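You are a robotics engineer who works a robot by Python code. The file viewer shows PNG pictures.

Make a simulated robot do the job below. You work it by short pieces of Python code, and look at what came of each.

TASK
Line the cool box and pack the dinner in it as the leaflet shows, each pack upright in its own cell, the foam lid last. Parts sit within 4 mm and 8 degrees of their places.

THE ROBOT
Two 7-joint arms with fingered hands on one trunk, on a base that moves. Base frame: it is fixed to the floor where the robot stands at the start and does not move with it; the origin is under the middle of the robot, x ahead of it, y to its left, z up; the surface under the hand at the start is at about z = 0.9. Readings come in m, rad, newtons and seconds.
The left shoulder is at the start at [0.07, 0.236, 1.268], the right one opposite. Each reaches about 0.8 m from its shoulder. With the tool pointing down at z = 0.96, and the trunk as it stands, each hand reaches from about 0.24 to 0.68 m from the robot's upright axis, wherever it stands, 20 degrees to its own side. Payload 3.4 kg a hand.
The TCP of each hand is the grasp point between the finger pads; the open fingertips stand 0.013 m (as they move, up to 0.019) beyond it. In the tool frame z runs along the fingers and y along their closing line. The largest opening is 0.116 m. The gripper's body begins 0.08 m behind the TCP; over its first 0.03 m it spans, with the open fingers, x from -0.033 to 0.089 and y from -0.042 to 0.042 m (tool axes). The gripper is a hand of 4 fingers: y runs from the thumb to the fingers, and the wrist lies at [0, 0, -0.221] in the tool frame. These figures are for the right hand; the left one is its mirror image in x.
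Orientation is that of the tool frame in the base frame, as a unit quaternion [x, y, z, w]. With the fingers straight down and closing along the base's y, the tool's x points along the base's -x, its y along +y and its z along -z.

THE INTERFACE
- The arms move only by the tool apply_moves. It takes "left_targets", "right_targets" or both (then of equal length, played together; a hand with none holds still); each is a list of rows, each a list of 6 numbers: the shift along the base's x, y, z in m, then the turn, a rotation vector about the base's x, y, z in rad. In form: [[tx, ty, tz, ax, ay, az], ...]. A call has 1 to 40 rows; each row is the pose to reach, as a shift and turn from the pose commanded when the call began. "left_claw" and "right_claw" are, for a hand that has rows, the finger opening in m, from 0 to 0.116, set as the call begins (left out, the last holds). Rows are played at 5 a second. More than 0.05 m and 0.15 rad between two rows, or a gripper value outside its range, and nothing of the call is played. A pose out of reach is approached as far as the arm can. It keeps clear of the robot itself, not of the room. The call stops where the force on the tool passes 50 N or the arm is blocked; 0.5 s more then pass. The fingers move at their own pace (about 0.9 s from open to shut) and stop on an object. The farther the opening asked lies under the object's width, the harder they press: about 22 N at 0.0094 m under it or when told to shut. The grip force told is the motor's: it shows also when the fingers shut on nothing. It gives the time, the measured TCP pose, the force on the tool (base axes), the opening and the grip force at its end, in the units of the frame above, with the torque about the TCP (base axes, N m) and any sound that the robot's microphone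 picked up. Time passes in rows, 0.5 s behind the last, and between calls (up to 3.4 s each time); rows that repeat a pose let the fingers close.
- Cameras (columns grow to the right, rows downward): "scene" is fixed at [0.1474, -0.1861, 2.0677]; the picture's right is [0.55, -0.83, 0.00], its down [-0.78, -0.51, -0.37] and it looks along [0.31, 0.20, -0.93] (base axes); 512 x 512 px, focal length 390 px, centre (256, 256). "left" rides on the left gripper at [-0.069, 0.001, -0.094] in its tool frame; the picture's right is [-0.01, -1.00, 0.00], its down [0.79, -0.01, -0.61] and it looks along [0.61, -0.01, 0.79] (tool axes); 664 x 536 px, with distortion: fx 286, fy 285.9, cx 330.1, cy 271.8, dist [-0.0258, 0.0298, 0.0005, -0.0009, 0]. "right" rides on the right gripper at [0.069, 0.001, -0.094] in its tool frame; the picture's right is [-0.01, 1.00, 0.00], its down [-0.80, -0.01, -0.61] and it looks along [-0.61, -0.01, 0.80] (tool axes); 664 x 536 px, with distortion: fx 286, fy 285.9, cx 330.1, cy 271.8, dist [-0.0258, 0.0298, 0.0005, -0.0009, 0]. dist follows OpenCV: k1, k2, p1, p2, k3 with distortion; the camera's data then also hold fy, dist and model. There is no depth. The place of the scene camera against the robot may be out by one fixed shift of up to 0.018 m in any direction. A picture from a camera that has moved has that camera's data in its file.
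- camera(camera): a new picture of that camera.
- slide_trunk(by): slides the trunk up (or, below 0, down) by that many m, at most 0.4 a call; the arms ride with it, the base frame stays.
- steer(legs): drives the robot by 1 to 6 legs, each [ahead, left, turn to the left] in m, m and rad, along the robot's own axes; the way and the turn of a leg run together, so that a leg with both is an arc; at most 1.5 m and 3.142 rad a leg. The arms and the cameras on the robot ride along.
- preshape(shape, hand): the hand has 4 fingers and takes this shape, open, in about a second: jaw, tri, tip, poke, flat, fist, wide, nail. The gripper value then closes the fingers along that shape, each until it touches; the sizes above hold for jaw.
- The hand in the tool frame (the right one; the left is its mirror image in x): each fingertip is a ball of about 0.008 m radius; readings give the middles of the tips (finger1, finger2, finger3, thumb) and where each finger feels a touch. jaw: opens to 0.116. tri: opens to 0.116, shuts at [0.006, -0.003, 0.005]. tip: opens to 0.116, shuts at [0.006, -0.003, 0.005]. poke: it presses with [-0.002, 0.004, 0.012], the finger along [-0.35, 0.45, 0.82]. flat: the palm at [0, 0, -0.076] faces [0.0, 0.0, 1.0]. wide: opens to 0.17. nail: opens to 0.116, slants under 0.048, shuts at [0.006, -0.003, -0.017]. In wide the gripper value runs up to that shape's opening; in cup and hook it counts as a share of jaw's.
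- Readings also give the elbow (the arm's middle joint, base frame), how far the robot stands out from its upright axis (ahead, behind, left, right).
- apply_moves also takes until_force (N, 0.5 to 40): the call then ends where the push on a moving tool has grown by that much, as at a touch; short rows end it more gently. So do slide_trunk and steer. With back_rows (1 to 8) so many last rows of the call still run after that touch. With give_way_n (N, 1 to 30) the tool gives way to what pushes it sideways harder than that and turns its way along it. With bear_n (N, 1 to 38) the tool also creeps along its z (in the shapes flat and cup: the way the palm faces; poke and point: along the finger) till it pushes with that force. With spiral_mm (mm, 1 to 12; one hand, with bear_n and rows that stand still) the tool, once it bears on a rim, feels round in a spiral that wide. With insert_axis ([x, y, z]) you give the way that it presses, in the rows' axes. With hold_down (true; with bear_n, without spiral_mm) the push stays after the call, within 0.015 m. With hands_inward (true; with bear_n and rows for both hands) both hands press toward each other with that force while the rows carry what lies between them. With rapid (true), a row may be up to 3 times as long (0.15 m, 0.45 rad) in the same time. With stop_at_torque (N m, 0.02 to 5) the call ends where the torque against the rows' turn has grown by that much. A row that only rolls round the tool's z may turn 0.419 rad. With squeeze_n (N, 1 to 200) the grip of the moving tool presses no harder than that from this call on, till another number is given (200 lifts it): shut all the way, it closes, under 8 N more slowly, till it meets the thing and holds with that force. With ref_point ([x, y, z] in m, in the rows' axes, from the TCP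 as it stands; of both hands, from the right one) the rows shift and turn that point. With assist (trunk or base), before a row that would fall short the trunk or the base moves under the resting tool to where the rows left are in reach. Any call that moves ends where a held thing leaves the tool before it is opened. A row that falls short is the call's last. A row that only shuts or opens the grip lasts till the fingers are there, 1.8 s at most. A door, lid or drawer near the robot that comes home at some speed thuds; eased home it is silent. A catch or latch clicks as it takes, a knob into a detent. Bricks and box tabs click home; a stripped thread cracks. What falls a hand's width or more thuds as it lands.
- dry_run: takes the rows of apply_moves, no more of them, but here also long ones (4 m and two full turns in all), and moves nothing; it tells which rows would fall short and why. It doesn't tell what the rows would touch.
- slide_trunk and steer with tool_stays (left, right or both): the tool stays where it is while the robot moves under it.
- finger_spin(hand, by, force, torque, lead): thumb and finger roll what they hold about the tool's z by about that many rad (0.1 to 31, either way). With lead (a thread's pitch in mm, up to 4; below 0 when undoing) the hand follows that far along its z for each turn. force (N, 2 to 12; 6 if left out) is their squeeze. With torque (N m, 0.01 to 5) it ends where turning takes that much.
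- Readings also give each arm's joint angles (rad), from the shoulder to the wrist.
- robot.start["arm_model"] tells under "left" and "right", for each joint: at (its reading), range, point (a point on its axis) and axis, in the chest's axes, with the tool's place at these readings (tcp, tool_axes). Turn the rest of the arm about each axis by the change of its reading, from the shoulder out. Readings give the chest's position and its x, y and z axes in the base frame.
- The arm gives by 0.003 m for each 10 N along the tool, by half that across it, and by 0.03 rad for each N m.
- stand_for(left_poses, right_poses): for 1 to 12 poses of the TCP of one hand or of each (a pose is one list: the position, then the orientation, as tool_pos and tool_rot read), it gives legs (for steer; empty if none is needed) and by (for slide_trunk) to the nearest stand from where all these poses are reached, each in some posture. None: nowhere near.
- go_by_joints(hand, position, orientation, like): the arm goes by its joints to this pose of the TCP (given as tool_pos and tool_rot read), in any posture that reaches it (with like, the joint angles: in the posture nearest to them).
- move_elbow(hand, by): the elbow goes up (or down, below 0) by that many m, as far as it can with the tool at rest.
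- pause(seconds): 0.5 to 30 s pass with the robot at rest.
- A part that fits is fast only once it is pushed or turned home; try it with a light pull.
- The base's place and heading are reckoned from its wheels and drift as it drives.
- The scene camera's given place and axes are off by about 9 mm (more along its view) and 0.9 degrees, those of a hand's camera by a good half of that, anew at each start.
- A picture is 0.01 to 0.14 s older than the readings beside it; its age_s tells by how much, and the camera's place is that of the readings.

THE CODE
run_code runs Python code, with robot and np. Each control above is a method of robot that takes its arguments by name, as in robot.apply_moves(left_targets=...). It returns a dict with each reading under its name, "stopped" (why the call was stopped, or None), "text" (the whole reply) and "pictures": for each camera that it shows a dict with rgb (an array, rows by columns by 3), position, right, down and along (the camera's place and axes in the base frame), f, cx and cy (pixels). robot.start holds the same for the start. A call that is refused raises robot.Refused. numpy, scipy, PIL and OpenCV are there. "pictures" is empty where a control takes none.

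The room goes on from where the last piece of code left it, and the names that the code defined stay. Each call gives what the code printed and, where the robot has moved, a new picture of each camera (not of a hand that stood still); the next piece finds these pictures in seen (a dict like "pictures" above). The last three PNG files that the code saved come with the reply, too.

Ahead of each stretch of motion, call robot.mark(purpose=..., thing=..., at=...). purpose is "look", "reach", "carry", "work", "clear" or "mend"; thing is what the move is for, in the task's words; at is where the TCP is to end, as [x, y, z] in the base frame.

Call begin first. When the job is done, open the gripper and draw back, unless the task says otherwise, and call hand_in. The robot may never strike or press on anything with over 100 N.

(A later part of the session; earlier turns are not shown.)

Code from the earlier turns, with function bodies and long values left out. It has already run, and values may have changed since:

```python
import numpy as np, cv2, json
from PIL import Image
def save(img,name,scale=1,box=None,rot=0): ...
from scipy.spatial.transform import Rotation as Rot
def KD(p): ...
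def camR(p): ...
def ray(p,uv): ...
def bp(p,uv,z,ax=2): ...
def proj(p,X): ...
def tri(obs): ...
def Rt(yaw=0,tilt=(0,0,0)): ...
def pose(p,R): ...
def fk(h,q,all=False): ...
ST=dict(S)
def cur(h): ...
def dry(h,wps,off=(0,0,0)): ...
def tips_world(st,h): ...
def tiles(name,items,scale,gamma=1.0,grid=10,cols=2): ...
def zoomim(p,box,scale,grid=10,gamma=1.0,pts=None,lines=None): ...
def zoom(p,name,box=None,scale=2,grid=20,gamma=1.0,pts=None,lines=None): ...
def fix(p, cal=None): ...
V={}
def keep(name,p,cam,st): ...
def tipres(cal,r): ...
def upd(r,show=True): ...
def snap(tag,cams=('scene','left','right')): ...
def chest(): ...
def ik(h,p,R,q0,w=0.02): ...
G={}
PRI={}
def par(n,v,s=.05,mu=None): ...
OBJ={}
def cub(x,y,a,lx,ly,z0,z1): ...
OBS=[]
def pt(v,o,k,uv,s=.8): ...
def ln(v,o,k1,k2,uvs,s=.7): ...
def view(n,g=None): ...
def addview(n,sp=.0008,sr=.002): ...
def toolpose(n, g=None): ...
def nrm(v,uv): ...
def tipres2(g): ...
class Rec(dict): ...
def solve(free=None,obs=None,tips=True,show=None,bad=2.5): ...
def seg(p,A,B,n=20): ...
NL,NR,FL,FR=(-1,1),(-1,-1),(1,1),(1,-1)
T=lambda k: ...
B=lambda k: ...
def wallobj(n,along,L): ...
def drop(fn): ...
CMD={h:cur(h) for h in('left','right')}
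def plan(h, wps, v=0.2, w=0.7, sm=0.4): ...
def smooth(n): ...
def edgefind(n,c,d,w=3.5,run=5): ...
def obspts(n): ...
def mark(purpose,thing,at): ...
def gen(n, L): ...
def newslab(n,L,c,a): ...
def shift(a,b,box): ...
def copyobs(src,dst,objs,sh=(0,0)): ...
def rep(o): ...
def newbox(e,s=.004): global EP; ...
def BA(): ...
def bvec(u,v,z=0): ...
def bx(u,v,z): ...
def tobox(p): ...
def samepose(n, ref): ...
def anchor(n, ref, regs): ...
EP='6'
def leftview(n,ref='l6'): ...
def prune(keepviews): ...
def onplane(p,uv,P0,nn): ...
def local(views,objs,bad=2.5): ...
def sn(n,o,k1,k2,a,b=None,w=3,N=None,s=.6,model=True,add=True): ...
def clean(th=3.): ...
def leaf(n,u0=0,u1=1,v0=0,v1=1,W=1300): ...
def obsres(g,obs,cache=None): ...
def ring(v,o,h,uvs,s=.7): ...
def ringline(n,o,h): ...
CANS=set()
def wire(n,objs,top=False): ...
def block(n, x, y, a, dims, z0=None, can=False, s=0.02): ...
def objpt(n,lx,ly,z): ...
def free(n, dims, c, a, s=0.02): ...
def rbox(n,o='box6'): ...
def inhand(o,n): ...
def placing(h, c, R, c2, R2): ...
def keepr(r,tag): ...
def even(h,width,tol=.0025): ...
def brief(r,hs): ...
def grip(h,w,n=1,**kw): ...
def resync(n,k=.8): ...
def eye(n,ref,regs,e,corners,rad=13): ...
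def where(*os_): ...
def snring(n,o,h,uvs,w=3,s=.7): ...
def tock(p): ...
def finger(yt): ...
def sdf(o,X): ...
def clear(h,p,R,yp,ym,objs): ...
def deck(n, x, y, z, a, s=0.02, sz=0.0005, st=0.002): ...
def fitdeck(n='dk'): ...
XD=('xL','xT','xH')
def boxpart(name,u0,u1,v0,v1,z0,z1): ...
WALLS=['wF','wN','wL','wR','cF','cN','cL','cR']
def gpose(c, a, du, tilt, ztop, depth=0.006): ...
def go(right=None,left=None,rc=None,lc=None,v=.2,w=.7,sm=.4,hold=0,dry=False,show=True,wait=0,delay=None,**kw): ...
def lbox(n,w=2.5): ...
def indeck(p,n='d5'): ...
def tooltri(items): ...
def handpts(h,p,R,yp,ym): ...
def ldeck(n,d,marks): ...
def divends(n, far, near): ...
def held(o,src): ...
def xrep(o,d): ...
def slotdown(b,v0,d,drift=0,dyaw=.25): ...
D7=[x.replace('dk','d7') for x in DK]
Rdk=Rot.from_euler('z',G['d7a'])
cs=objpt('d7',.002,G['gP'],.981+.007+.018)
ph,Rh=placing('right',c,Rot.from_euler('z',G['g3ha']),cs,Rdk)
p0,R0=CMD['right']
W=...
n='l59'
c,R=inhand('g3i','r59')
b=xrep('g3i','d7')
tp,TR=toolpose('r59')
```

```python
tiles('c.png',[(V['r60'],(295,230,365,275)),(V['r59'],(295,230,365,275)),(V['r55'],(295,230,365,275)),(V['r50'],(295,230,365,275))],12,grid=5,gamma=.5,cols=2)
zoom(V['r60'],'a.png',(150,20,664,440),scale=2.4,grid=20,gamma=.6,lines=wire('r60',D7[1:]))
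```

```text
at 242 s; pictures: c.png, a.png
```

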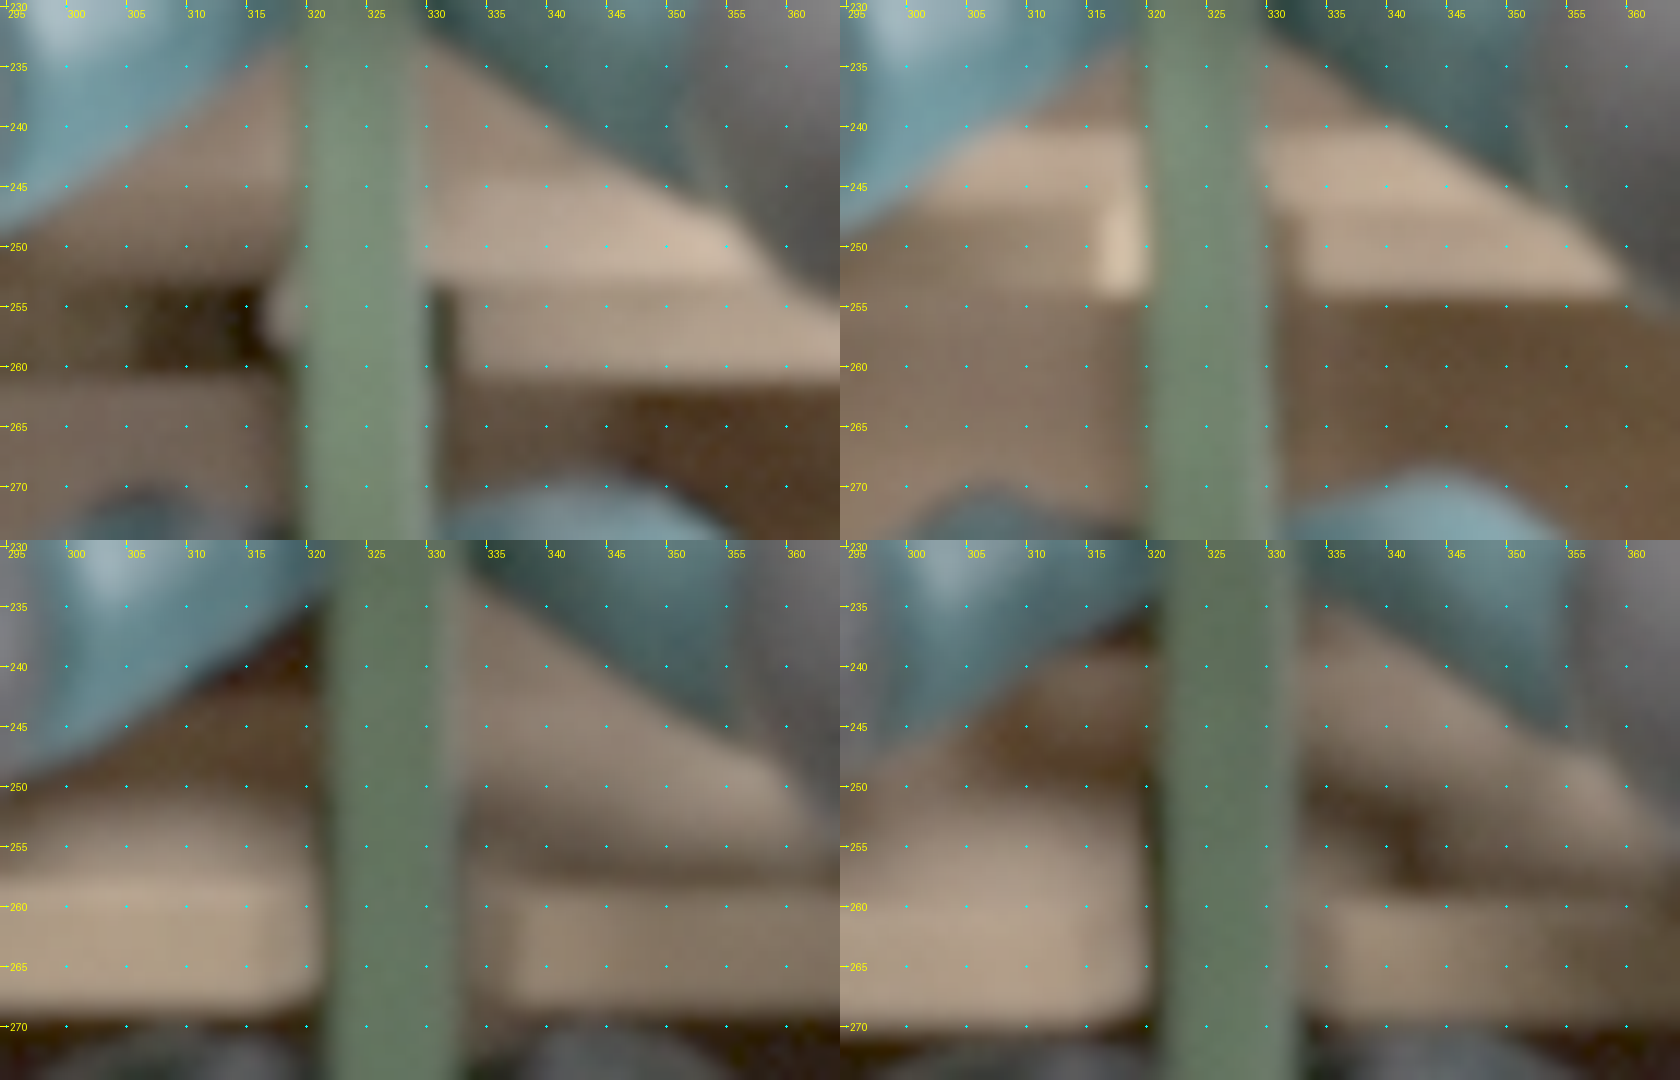

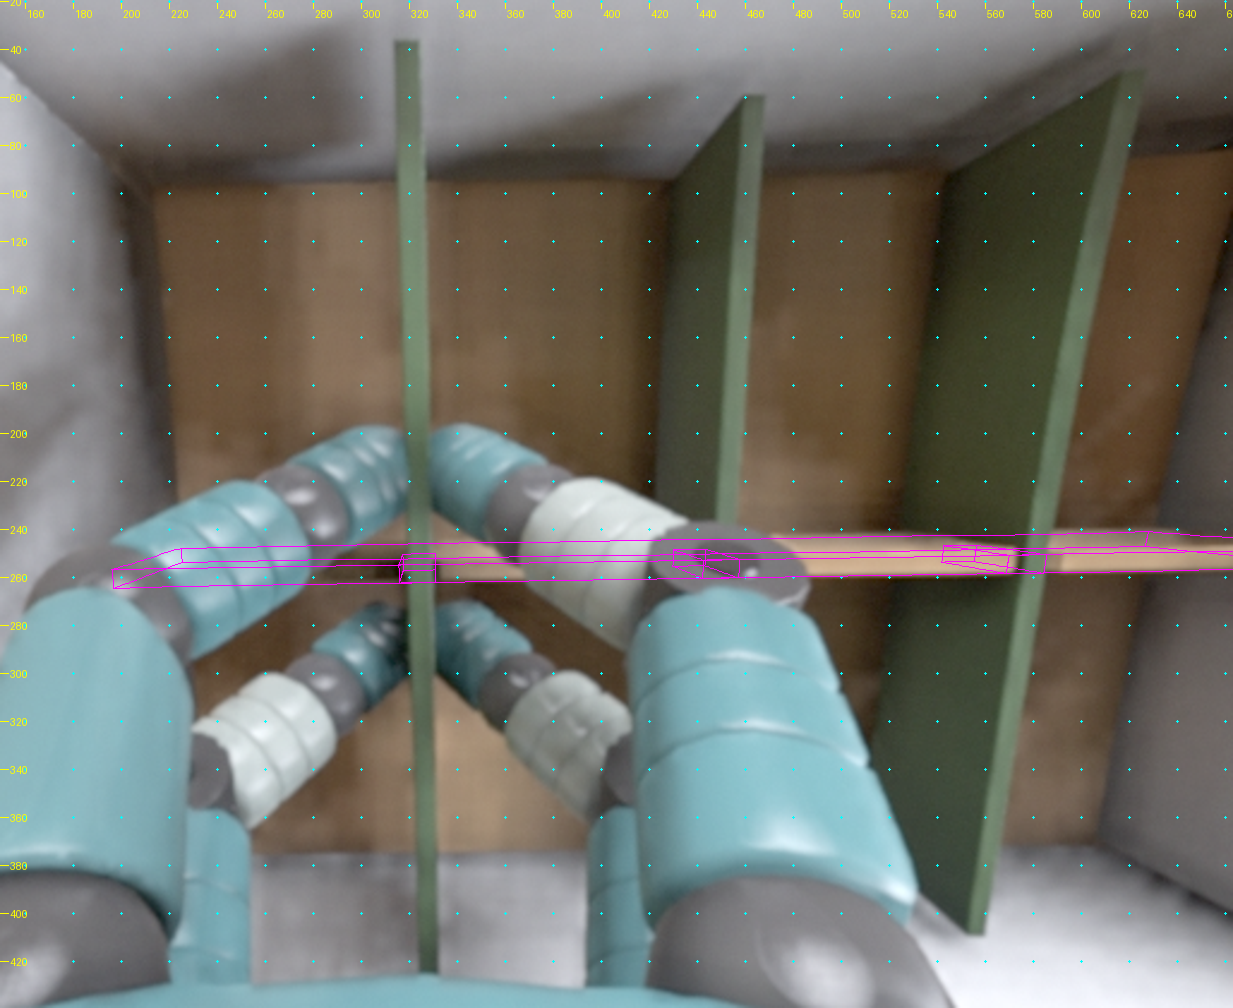

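```python
p0,R0=CMD['right'];z0=cur('right')[0][2]
d=bvec(0,.0011,0)
r=go(right=[(p0+d+[0,0,.0005],R0,.006),(p0+d-[0,0,.021],R0,.018)],sm=.2,until_force=4)
print('went down',(z0-cur('right')[0][2])*1000,'expected 16.5')
snap('61');addview('r61')
zoom(V['l61'],'b.png',(250,250,420,390),scale=6.5,grid=10,gamma=.7)
```

```text
t=244.2 stopped=stopped in row 8 (right hand): the force on the tool changed by as much as was asked; the commanded pose now lies on the row's line, as far along as the tool got
 r pos [0.5036 0.0743 0.9722] ypr [-178.4   26.     0.1] F [0.1, -1.0, 0.6] open 0.0002 grip 14.9 touch [[0.0189, 0.0013, 0.0035], [-0.0191, 0.0017, 0.0042], [-0.0193, -0.002, 0.0044], [0.0196, -0.0024, 0.0032]]
  r meas-cmd mm [-0.1 -1.3 -0. ] deg [-0.13 -0.08  0.14]
went down 15.900000000000025 expected 16.5
at 244 s; pictures: scene, right, b.png
```

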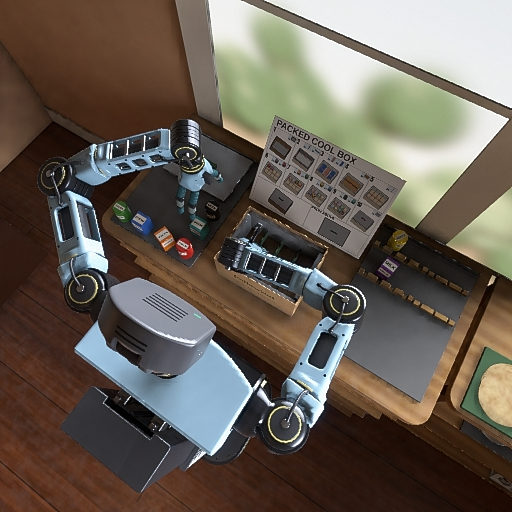

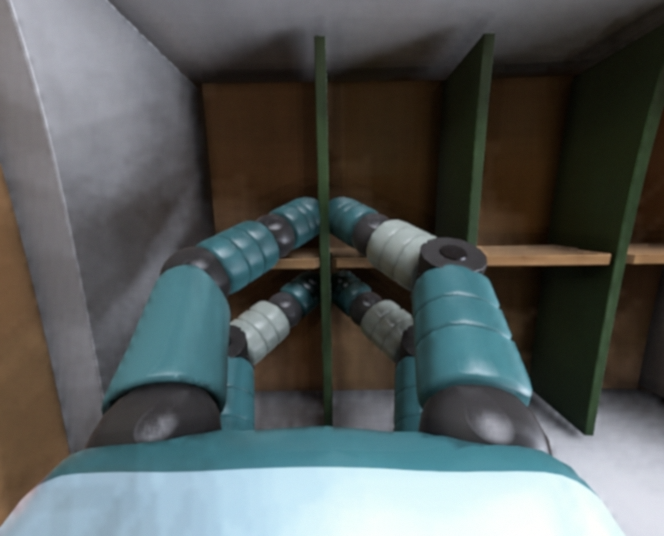

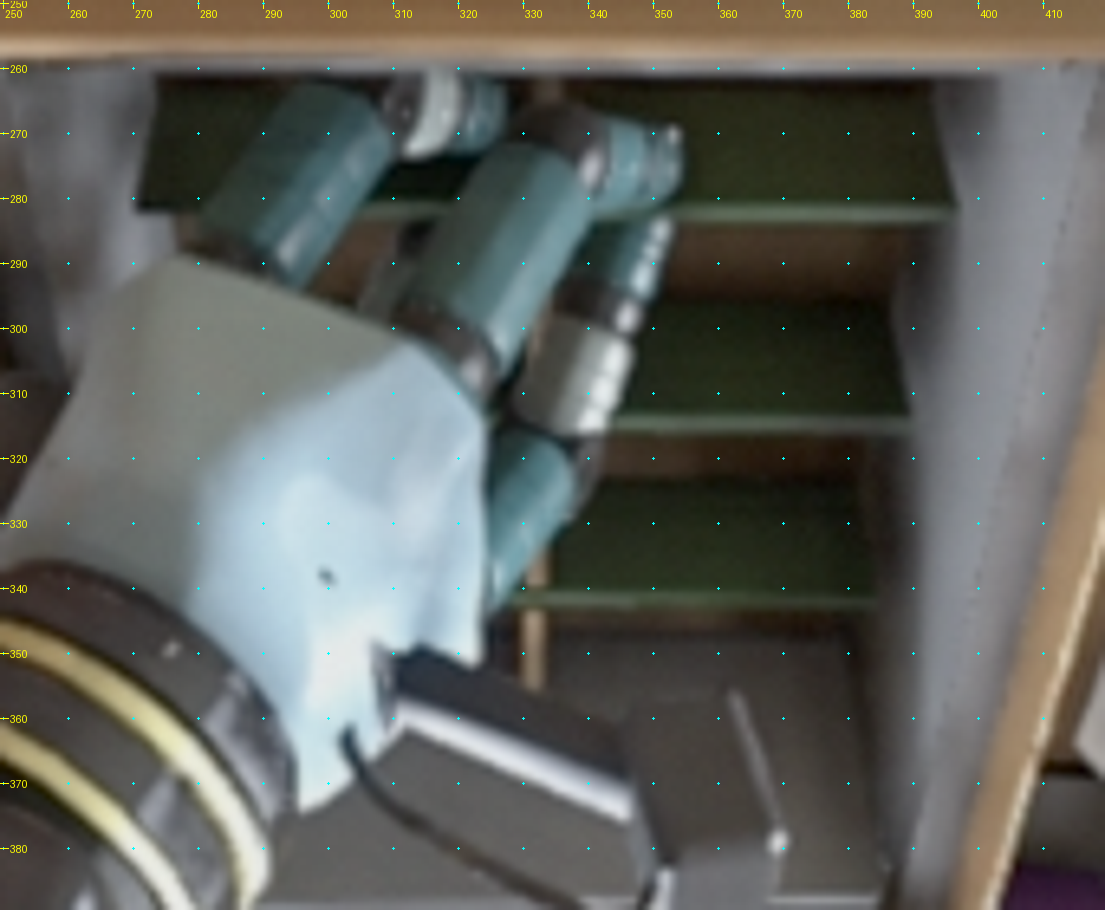

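```python
tiles('a.png',[(V['r40'],(0,50,200,150)),(V['r46'],(0,210,170,350)),(V['r46'],(0,0,100,130)),(V['r11'],(340,130,440,240))],4.5,grid=10,gamma=.6,cols=2)
tiles('b.png',[(V['r8'],(250,235,340,380)),(V['r1'],(225,190,315,315)),(V['r0'],(235,225,315,335)),(V['r41'],(0,345,110,500))],5,grid=10,gamma=.6,cols=4)
print({k:round(G[k],4) for k in G if k[:3] in('che','cre','noo','tom','sal','bea')})
for o in('che','cre','noo','tom','sal','bea'):
    f=OBJ[o](G);print(o,np.round(np.linalg.norm(f((1,0,0))-f((-1,0,0))),4),np.round(np.linalg.norm(f((0,1,0))-f((0,-1,0))),4),np.round(f((0,0,1))[2],4),np.round(f((0,0,0))[2],4))
print([k for k in G if k[0] in 'pcq' and len(k)<=3 and '_' not in k])
```

```text
{'chex': np.float64(0.4848), 'chey': np.float64(0.2749), 'chea': np.float64(0.0458), 'crex': np.float64(0.3955), 'crey': np.float64(0.4391), 'crea': np.float64(0.0443), 'noox': np.float64(0.3934), 'nooy': np.float64(0.3435), 'nooa': np.float64(-0.3071), 'tomx': np.float64(0.4015), 'tomy': np.float64(0.2717), 'salx': np.float64(0.3927), 'saly': np.float64(0.5215), 'beax': np.float64(0.5591), 'beay': np.float64(0.2771)}
che 0.0416 0.042 0.9734 0.9095
cre 0.041 0.0418 0.9739 0.9095
noo 0.042 0.0419 0.974 0.9095
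tom 0.046 0.046 0.9712 0.9095
sal 0.045 0.045 0.9728 0.9095
bea 0.045 0.045 0.9706 0.9095
['ct', 'ch', 'ckx', 'cky', 'cka', 'chW', 'chL', 'chH', 'crW', 'crL', 'crH']
at 244 s; pictures: a.png
```

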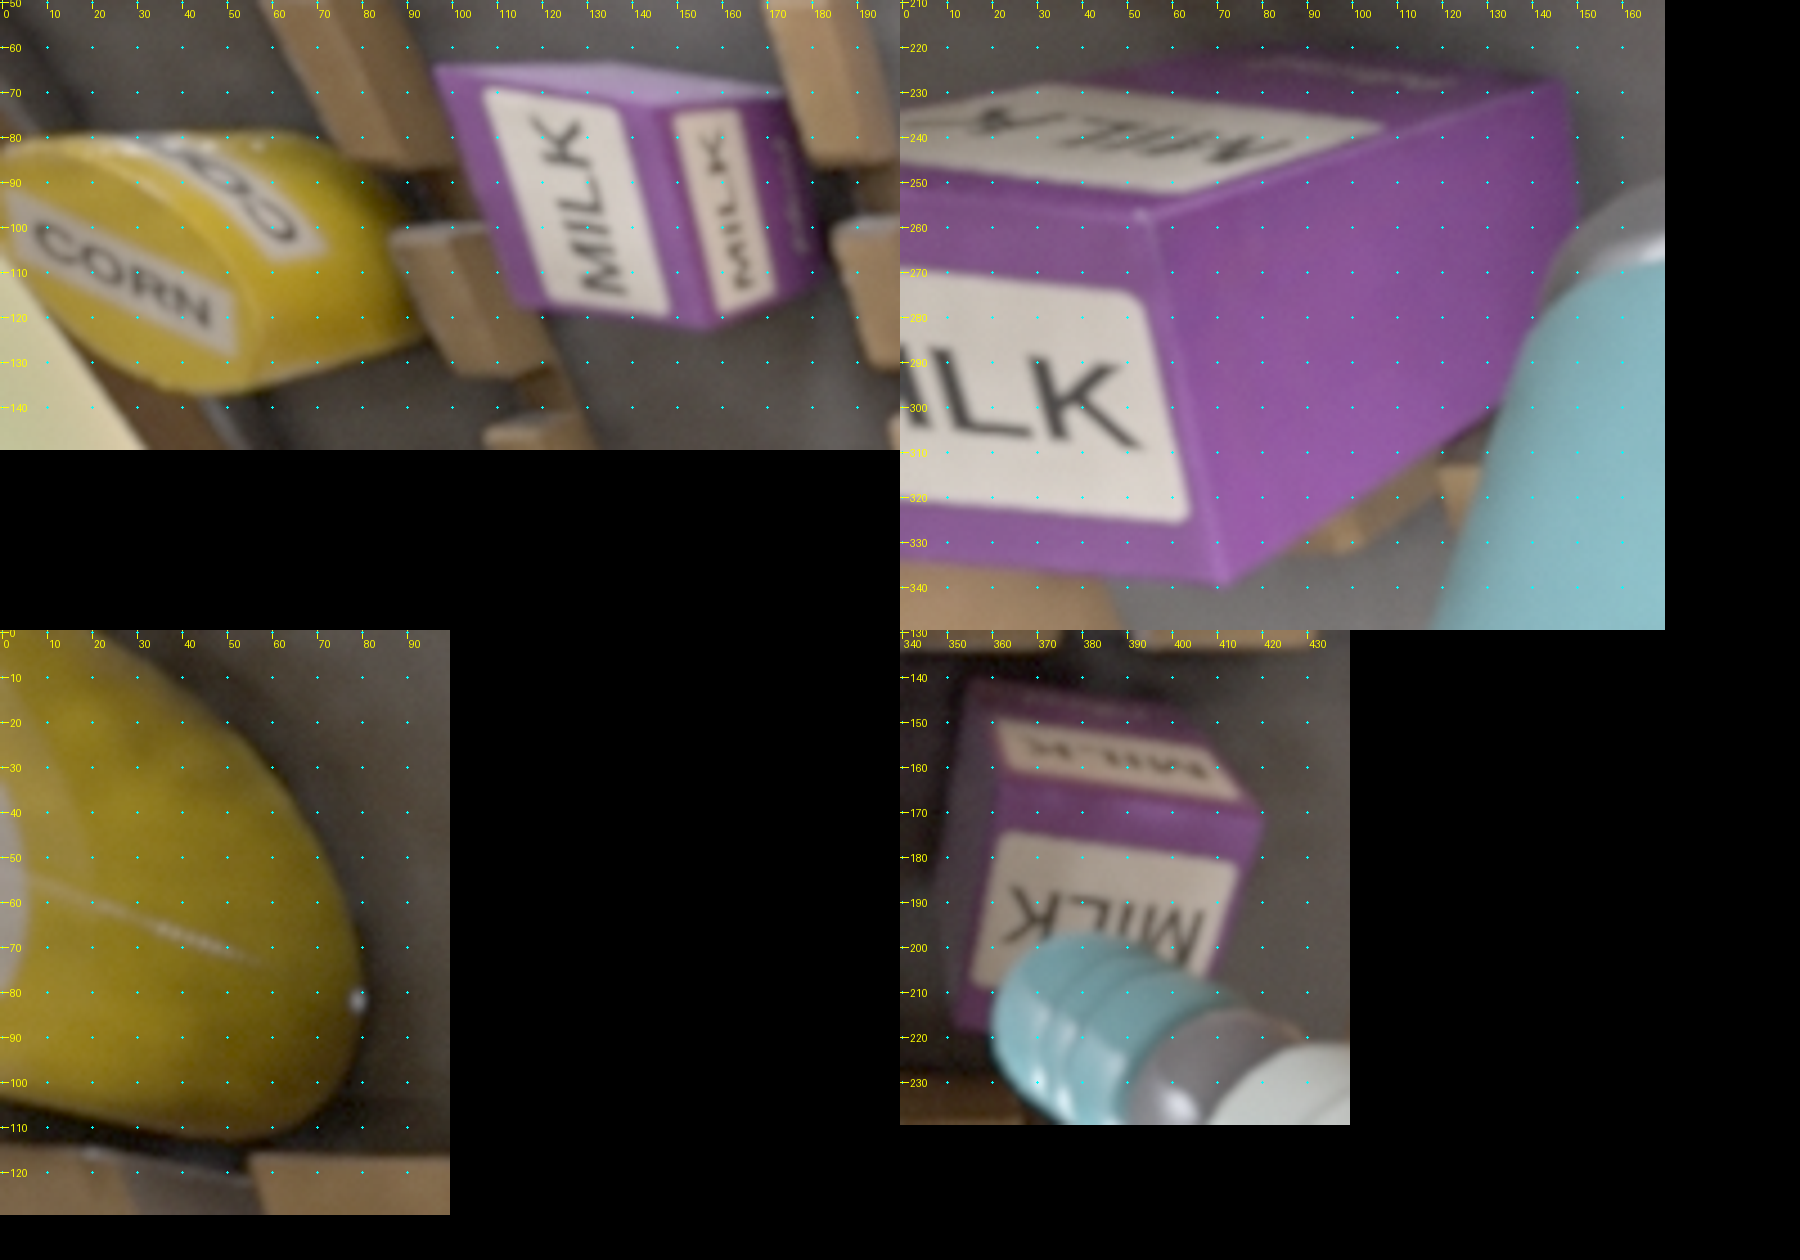

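```python
for k,v in(('miW',.042),('miL',.042),('miH',.0645)): par(k,v,.001)
block('mil',.70,-.28,-.15,('miW','miL','miH'))
for n,k,u,v in(('r40',T(FR),95.5,64),('r40',T(NR),145,73.3),('r40',T(NL),156.5,123),('r40',T(FL),115,117),('r40',B(FR),135,63),('r40',B(NR),174,70),('r46',T(FR),54,257),('r46',T(NR),71.5,340),('r46',B(FR),146,227),('r11',T(NL),420.5,171),('r11',B(NR),354.5,140),('r11',B(NL),402,146.5),('r11',T(FR),351.5,217.5)):
    pt(n,'mil',k,(u,v),1.)
solve(free=lambda k:k[:-1] in('mil','mi'),obs=[o for o in OBS if o[1]=='mil'],tips=False)
par('coD',.0455,.001);par('coH',.062,.002)
block('cor',.80,-.27,0,('coD','coD','coH'),can=True)
tiles('b.png',[(V['r8'],(260,290,350,390),None,wire('r8',['cor'])),(V['r1'],(235,225,325,325),None,wire('r1',['cor'])),(V['r0'],(240,260,330,360),None,wire('r0',['cor'])),(V['r40'],(0,60,110,160),None,wire('r40',['cor']))],6,grid=10,gamma=.6,cols=2)
ims=[]
for n in('r6','r13','r43','r12'):
    try: ims.append(Image.fromarray(leaf(n,0,1,.25,.6,1800)))
    except Exception as e: print(e)
out=Image.new('RGB',(1800,sum(i.height for i in ims)));y=0
for i in ims: out.paste(i,(0,y));y+=i.height
print(out.size);out.save('c.png')
```

```text
rms 0.63 n 6
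miW=0.0417(0.4) miL=0.0419(0.5) miH=0.0642(0.3) milx=0.6946(0.2) mily=-0.2893(0.3) mila=-0.1179(7.8)
(1800, 1800)
at 244 s; pictures: b.png, c.png
```

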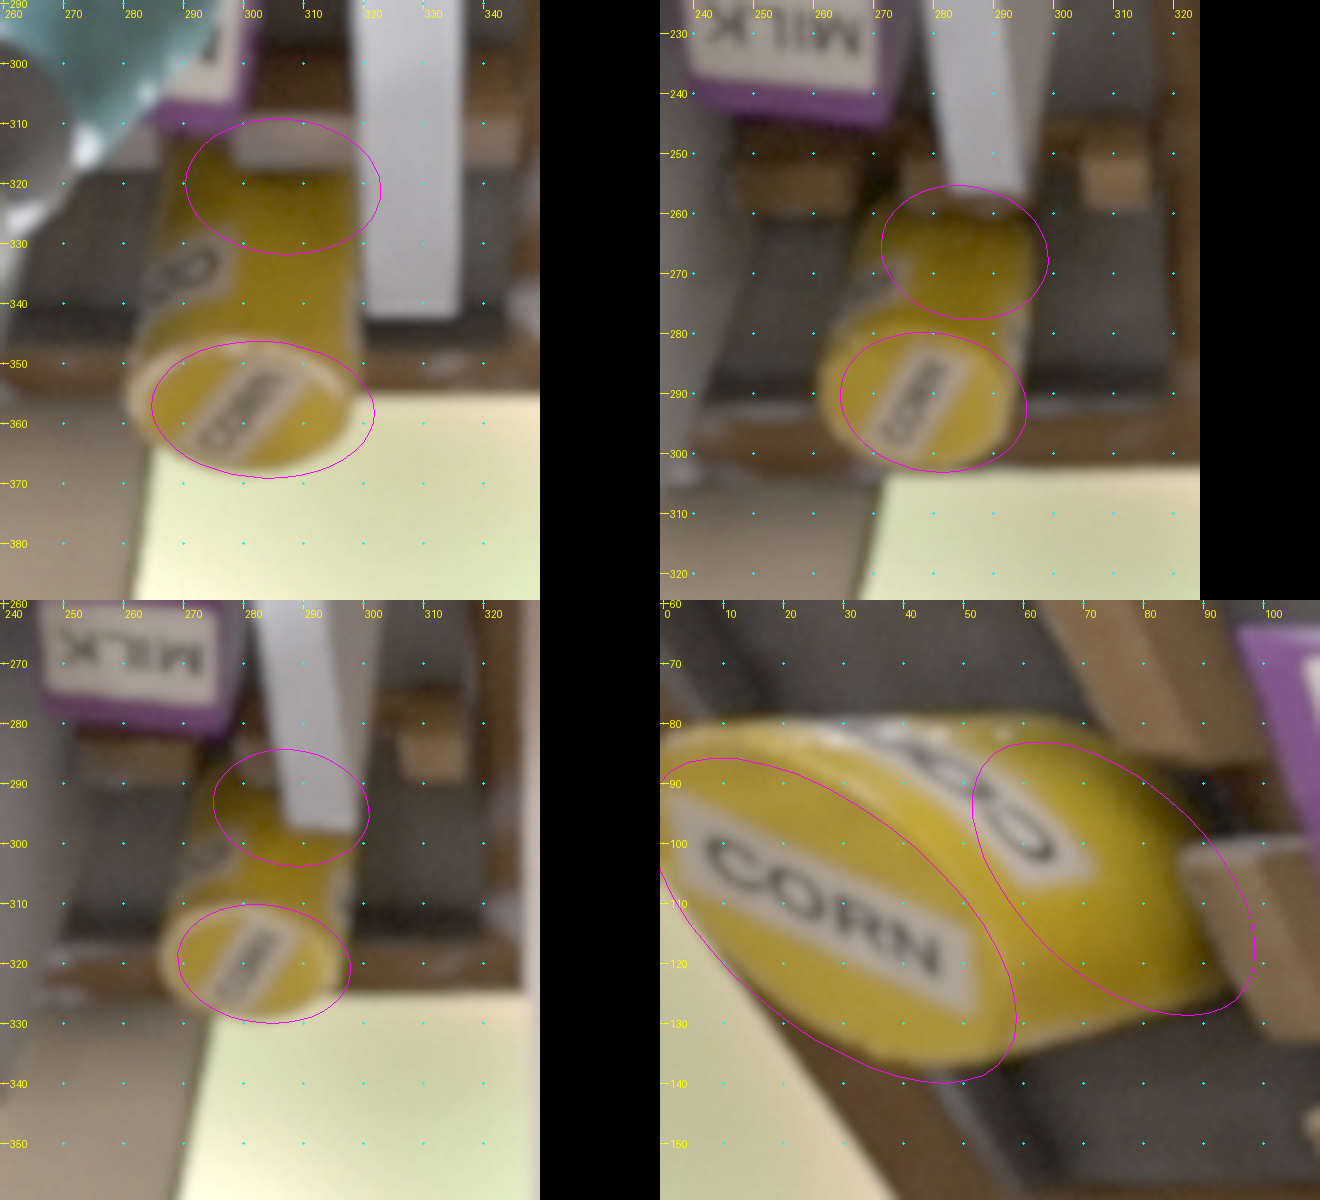

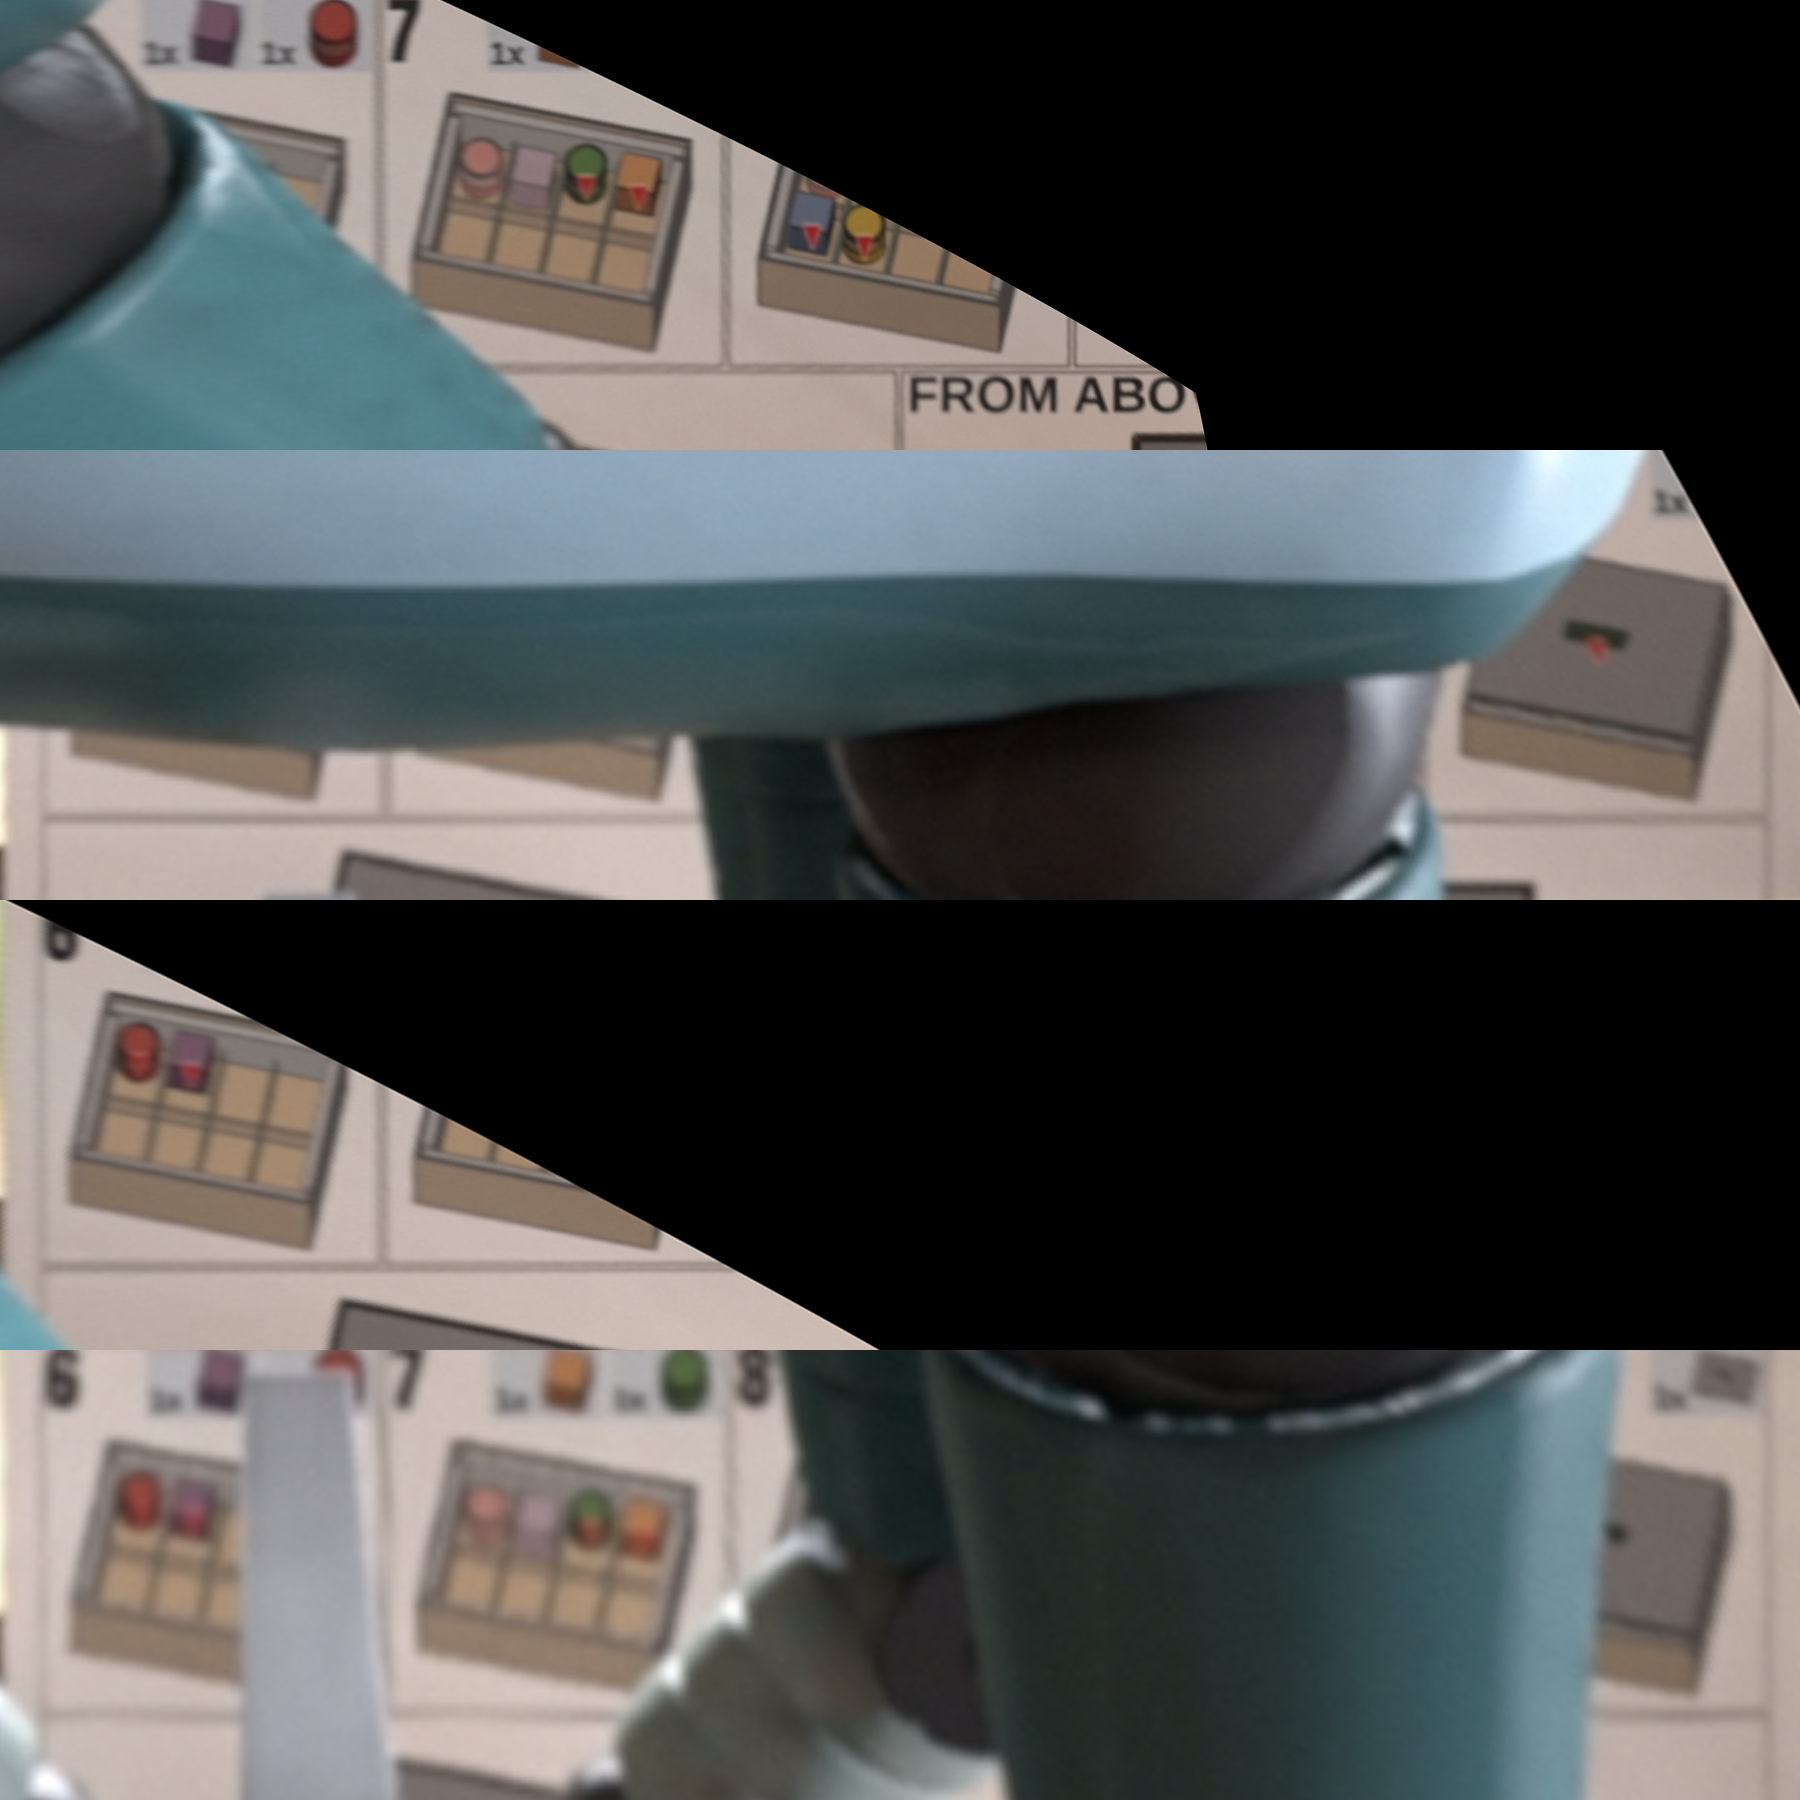

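```python
im=leaf('r6',.22,.40,.31,.54,1300);print(im.shape)
zoom({'rgb':im},'a.png',scale=1,grid=50)
for n,uvs in(('r8',[(280.5,356),(299,346),(318,357),(301,367.7)]),('r1',[(260.7,289),(276,279),(293,291),(278,302.5)]),('r0',[(266,319),(280,309.7),(295.7,320),(282,329.7)]),('r40',[(44,137),(58,128),(20,122),(30,92)])): ring(n,'cor',1,uvs,.8)
ring('r46','cor',0,[(80,82),(70,106),(50,112.5),(65,38)],.8)
solve(free=lambda k:k[:-1] in('cor','co'),obs=[o for o in OBS if o[1]=='cor'],tips=False)
```

```text
(1188, 1300, 3)
rms 1.45 n 4
  bad ('r40', 'cor', 'ring', 1) [ 1.4  0.6 -2.9 -3.7]
coD=0.0459(0.4) coH=0.0617(0.6) corx=0.7989(0.3) cory=-0.2744(0.3)
at 244 s; pictures: a.png
```

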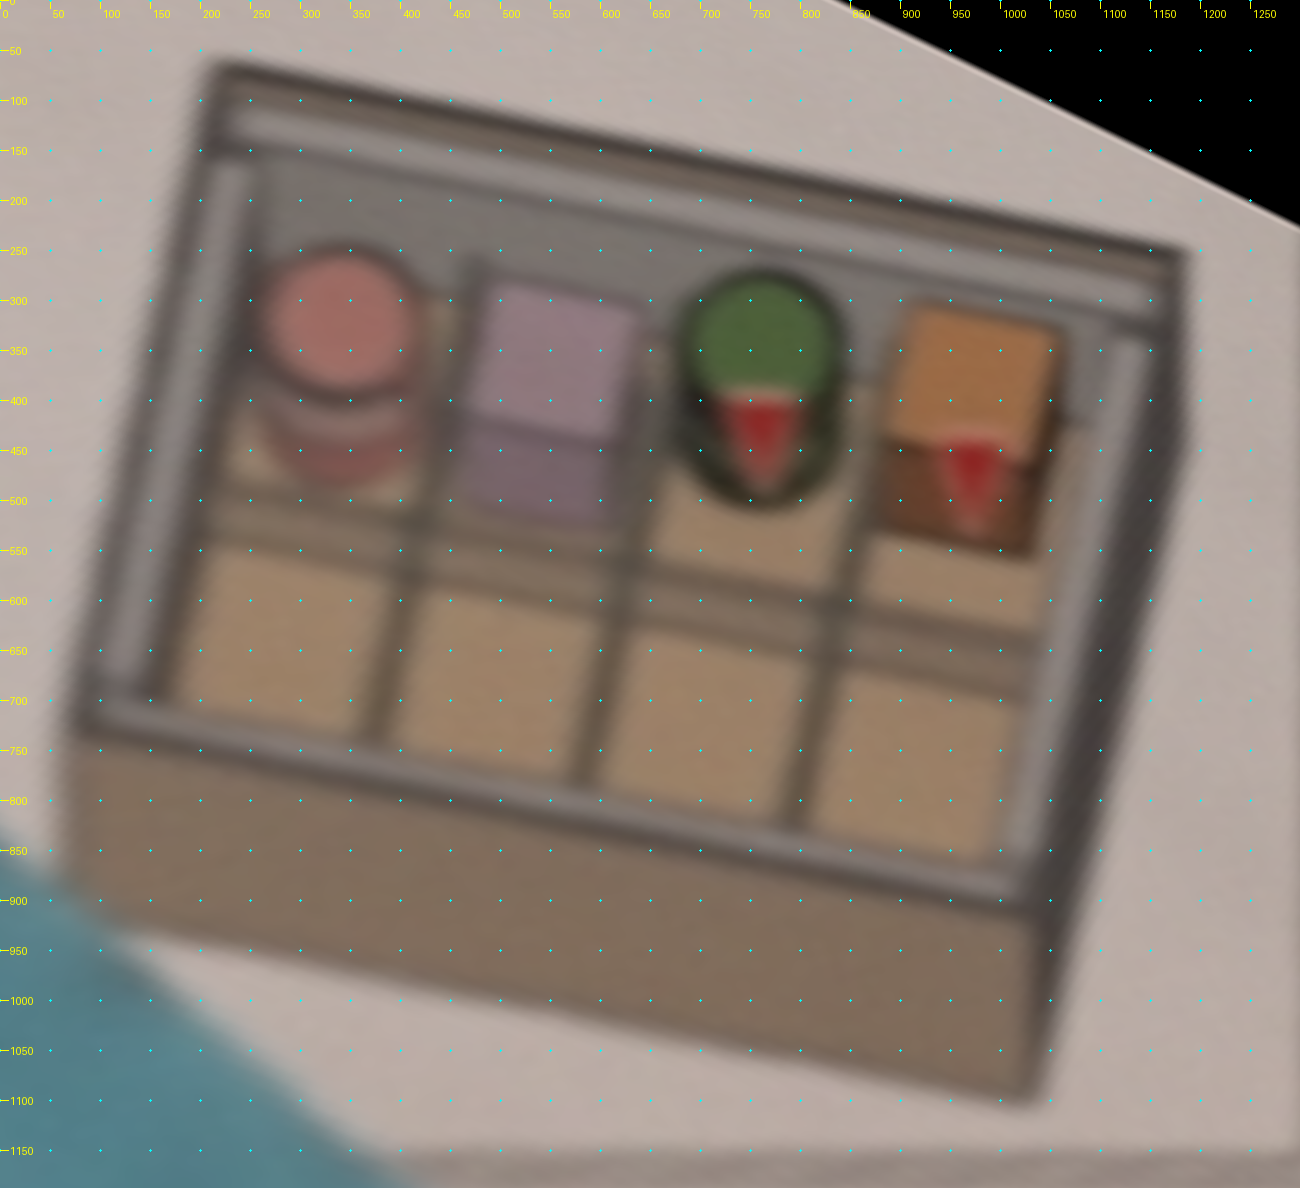

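```python
ZD=.9448
boxpart('wF',.0835,.097,-.131,.131,.904,1.0245);boxpart('wN',-.097,-.0847,-.131,.131,.904,1.0245);boxpart('ld',-.0035,.0005,-.116,.116,ZD,.981)
for i,v in enumerate((-.0585,-.0007,.057)): boxpart(f'x{i}',-.081,.077,v-.002,v+.002,ZD,.980)
def packobj(name,u,v,can):
    boxpart(name,u-(.023 if can else .021),u+(.023 if can else .021),v-(.023 if can else .021),v+(.023 if can else .021),ZD,ZD+(.062 if can else .0643))
    (CANS.add if can else CANS.discard)(name)
def ppose(top,a,lean,can,depth=.005,yaw=90,tilt=0,gap=0):
    # top: middle of the pack's top; a: its yaw; lean>0: fingers point along the pack's +x; tilt>0: along its +y
    Rz=Rot.from_euler('z',a);R=Rz*Rt(yaw,(np.radians(tilt),-np.radians(lean),0))
    hw=.0243 if can else .029
    y=(hw+gap)/np.cos(np.radians(lean))
    tips=R.apply([[x,s*y,0] for x in(-.019,.019) for s in(-1,1)])
    mid=np.array(top)-[0,0,depth+tips[:,2].max()]
    return mid-R.apply([0,0,.0048]),R,y
for can in(False,True):
  packobj('opp',.0425,.029,False)
  for u in(-.0415,-.0425):
    for lean in(10,13,16,19):
        packobj('me',u,.029,can)
        p,R,y=ppose(bx(u,.029,ZD+(.062 if can else .0643)),BA(),-lean,can,gap=.002)
        print(can,u,lean,'open',round(2*y-.016,4),clear('left',p,R,y,y,['wN','cN','ld','opp','me','x1','x2']))
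```

```text
False -0.0415 10 open 0.047 {'wN': -2.2, 'cN': 6.2, 'ld': 6.1, 'opp': 8.1, 'me': 2.1, 'x1': 7.9, 'x2': 7.0}
False -0.0415 13 open 0.0476 {'wN': -1.0, 'cN': 8.3, 'ld': 3.3, 'opp': 4.6, 'me': 2.1, 'x1': 5.2, 'x2': 4.1}
False -0.0415 16 open 0.0485 {'wN': 0.2, 'cN': 10.5, 'ld': 0.9, 'opp': 0.7, 'me': 2.1, 'x1': 2.9, 'x2': 1.5}
False -0.0415 19 open 0.0496 {'wN': 1.5, 'cN': 12.5, 'ld': -1.6, 'opp': -3.5, 'me': 2.1, 'x1': 1.2, 'x2': -0.4}
False -0.0425 10 open 0.047 {'wN': -3.2, 'cN': 5.3, 'ld': 6.7, 'opp': 9.0, 'me': 2.1, 'x1': 7.9, 'x2': 7.0}
False -0.0425 13 open 0.0476 {'wN': -2.0, 'cN': 7.4, 'ld': 4.0, 'opp': 5.4, 'me': 2.1, 'x1': 5.2, 'x2': 4.1}
False -0.0425 16 open 0.0485 {'wN': -0.8, 'cN': 9.5, 'ld': 1.7, 'opp': 1.5, 'me': 2.1, 'x1': 2.9, 'x2': 1.5}
False -0.0425 19 open 0.0496 {'wN': 0.5, 'cN': 11.5, 'ld': -0.9, 'opp': -2.7, 'me': 2.1, 'x1': 1.2, 'x2': -0.4}
True -0.0415 10 open 0.0374 {'wN': -0.0, 'cN': 7.5, 'ld': 8.5, 'opp': 9.5, 'me': 1.5, 'x1': 7.4, 'x2': 6.4}
True -0.0415 13 open 0.038 {'wN': 1.5, 'cN': 10.0, 'ld': 6.6, 'opp': 5.9, 'me': 1.5, 'x1': 5.1, 'x2': 4.0}
True -0.0415 16 open 0.0387 {'wN': 3.0, 'cN': 12.3, 'ld': 4.5, 'opp': 2.0, 'me': 1.5, 'x1': 3.1, 'x2': 1.8}
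True -0.0415 19 open 0.0396 {'wN': 4.4, 'cN': 14.6, 'ld': 2.1, 'opp': -2.8, 'me': 1.5, 'x1': 1.5, 'x2': 0.0}
True -0.0425 10 open 0.0374 {'wN': -1.0, 'cN': 6.7, 'ld': 9.2, 'opp': 10.3, 'me': 1.5, 'x1': 7.4, 'x2': 6.4}
True -0.0425 13 open 0.038 {'wN': 0.6, 'cN': 9.0, 'ld': 7.3, 'opp': 6.6, 'me': 1.5, 'x1': 5.1, 'x2': 4.0}
True -0.0425 16 open 0.0387 {'wN': 2.0, 'cN': 11.3, 'ld': 5.2, 'opp': 2.4, 'me': 1.5, 'x1': 3.1, 'x2': 1.8}
True -0.0425 19 open 0.0396 {'wN': 3.4, 'cN': 13.6, 'ld': 2.8, 'opp': -2.4, 'me': 1.5, 'x1': 1.5, 'x2': 0.0}
at 244 s; pictures: none, as the robot has not moved
```

```python
def top(o): return OBJ[o](G)((0,0,1))
pg,Rg,_=ppose(top('mil'),G['mila'],4,False,depth=.009,yaw=180);print(pg)
print(clear('right',pg,Rg,.036,.036,['mil','cor']))
p0,R0=CMD['right']
W=[(p0+[0,0,.03],R0,.1),(p0+[0,-.01,.115],R0),(np.array([.56,-.13,1.10]),Rt(178,(0,-.25,0))),(pg+[-.02,.02,.085],Rg),(pg+[0,0,.04],Rg,.12)]
go(right=W+[(pg,Rg)],dry=True)
mark('clear','third cross divider',p0+[0,0,.1])
grip('right',.014,squeeze_n=200)
if ST['right_opening']>.011:
    mark('reach','milk',pg)
    go(right=W)
snap('62')
addview('r62')
zoom(V['r62'],'a.png',scale=1.7,grid=20,gamma=.6,lines=wire('r62',['mil','cor']))
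zoom(V['l62'],'b.png',(225,240,450,410),scale=5,grid=10,gamma=.7)
```

```text
[ 0.6943 -0.2893  0.9681]
{'mil': 7.2, 'cor': 52.4}
19 ['every row is in reach']
t=245.2 stopped=None
 r pos [0.5026 0.074  0.9715] ypr [-178.4   26.     0.1] F [-0.02, 0.15, 0.36] open 0.0141 grip 0.1 touch None
t=249.9 stopped=None
 r pos [ 0.6928 -0.2906  1.0076] ypr [173.2   4.   -0. ] F [-0.8, 0.0, -0.8] open 0.0143 grip 0.2 touch None
  r meas-cmd mm [-1.5 -1.3 -0.5] deg [ 0.01 -0.02 -0.01]
at 250 s; pictures: scene, right, a.png, b.png
```

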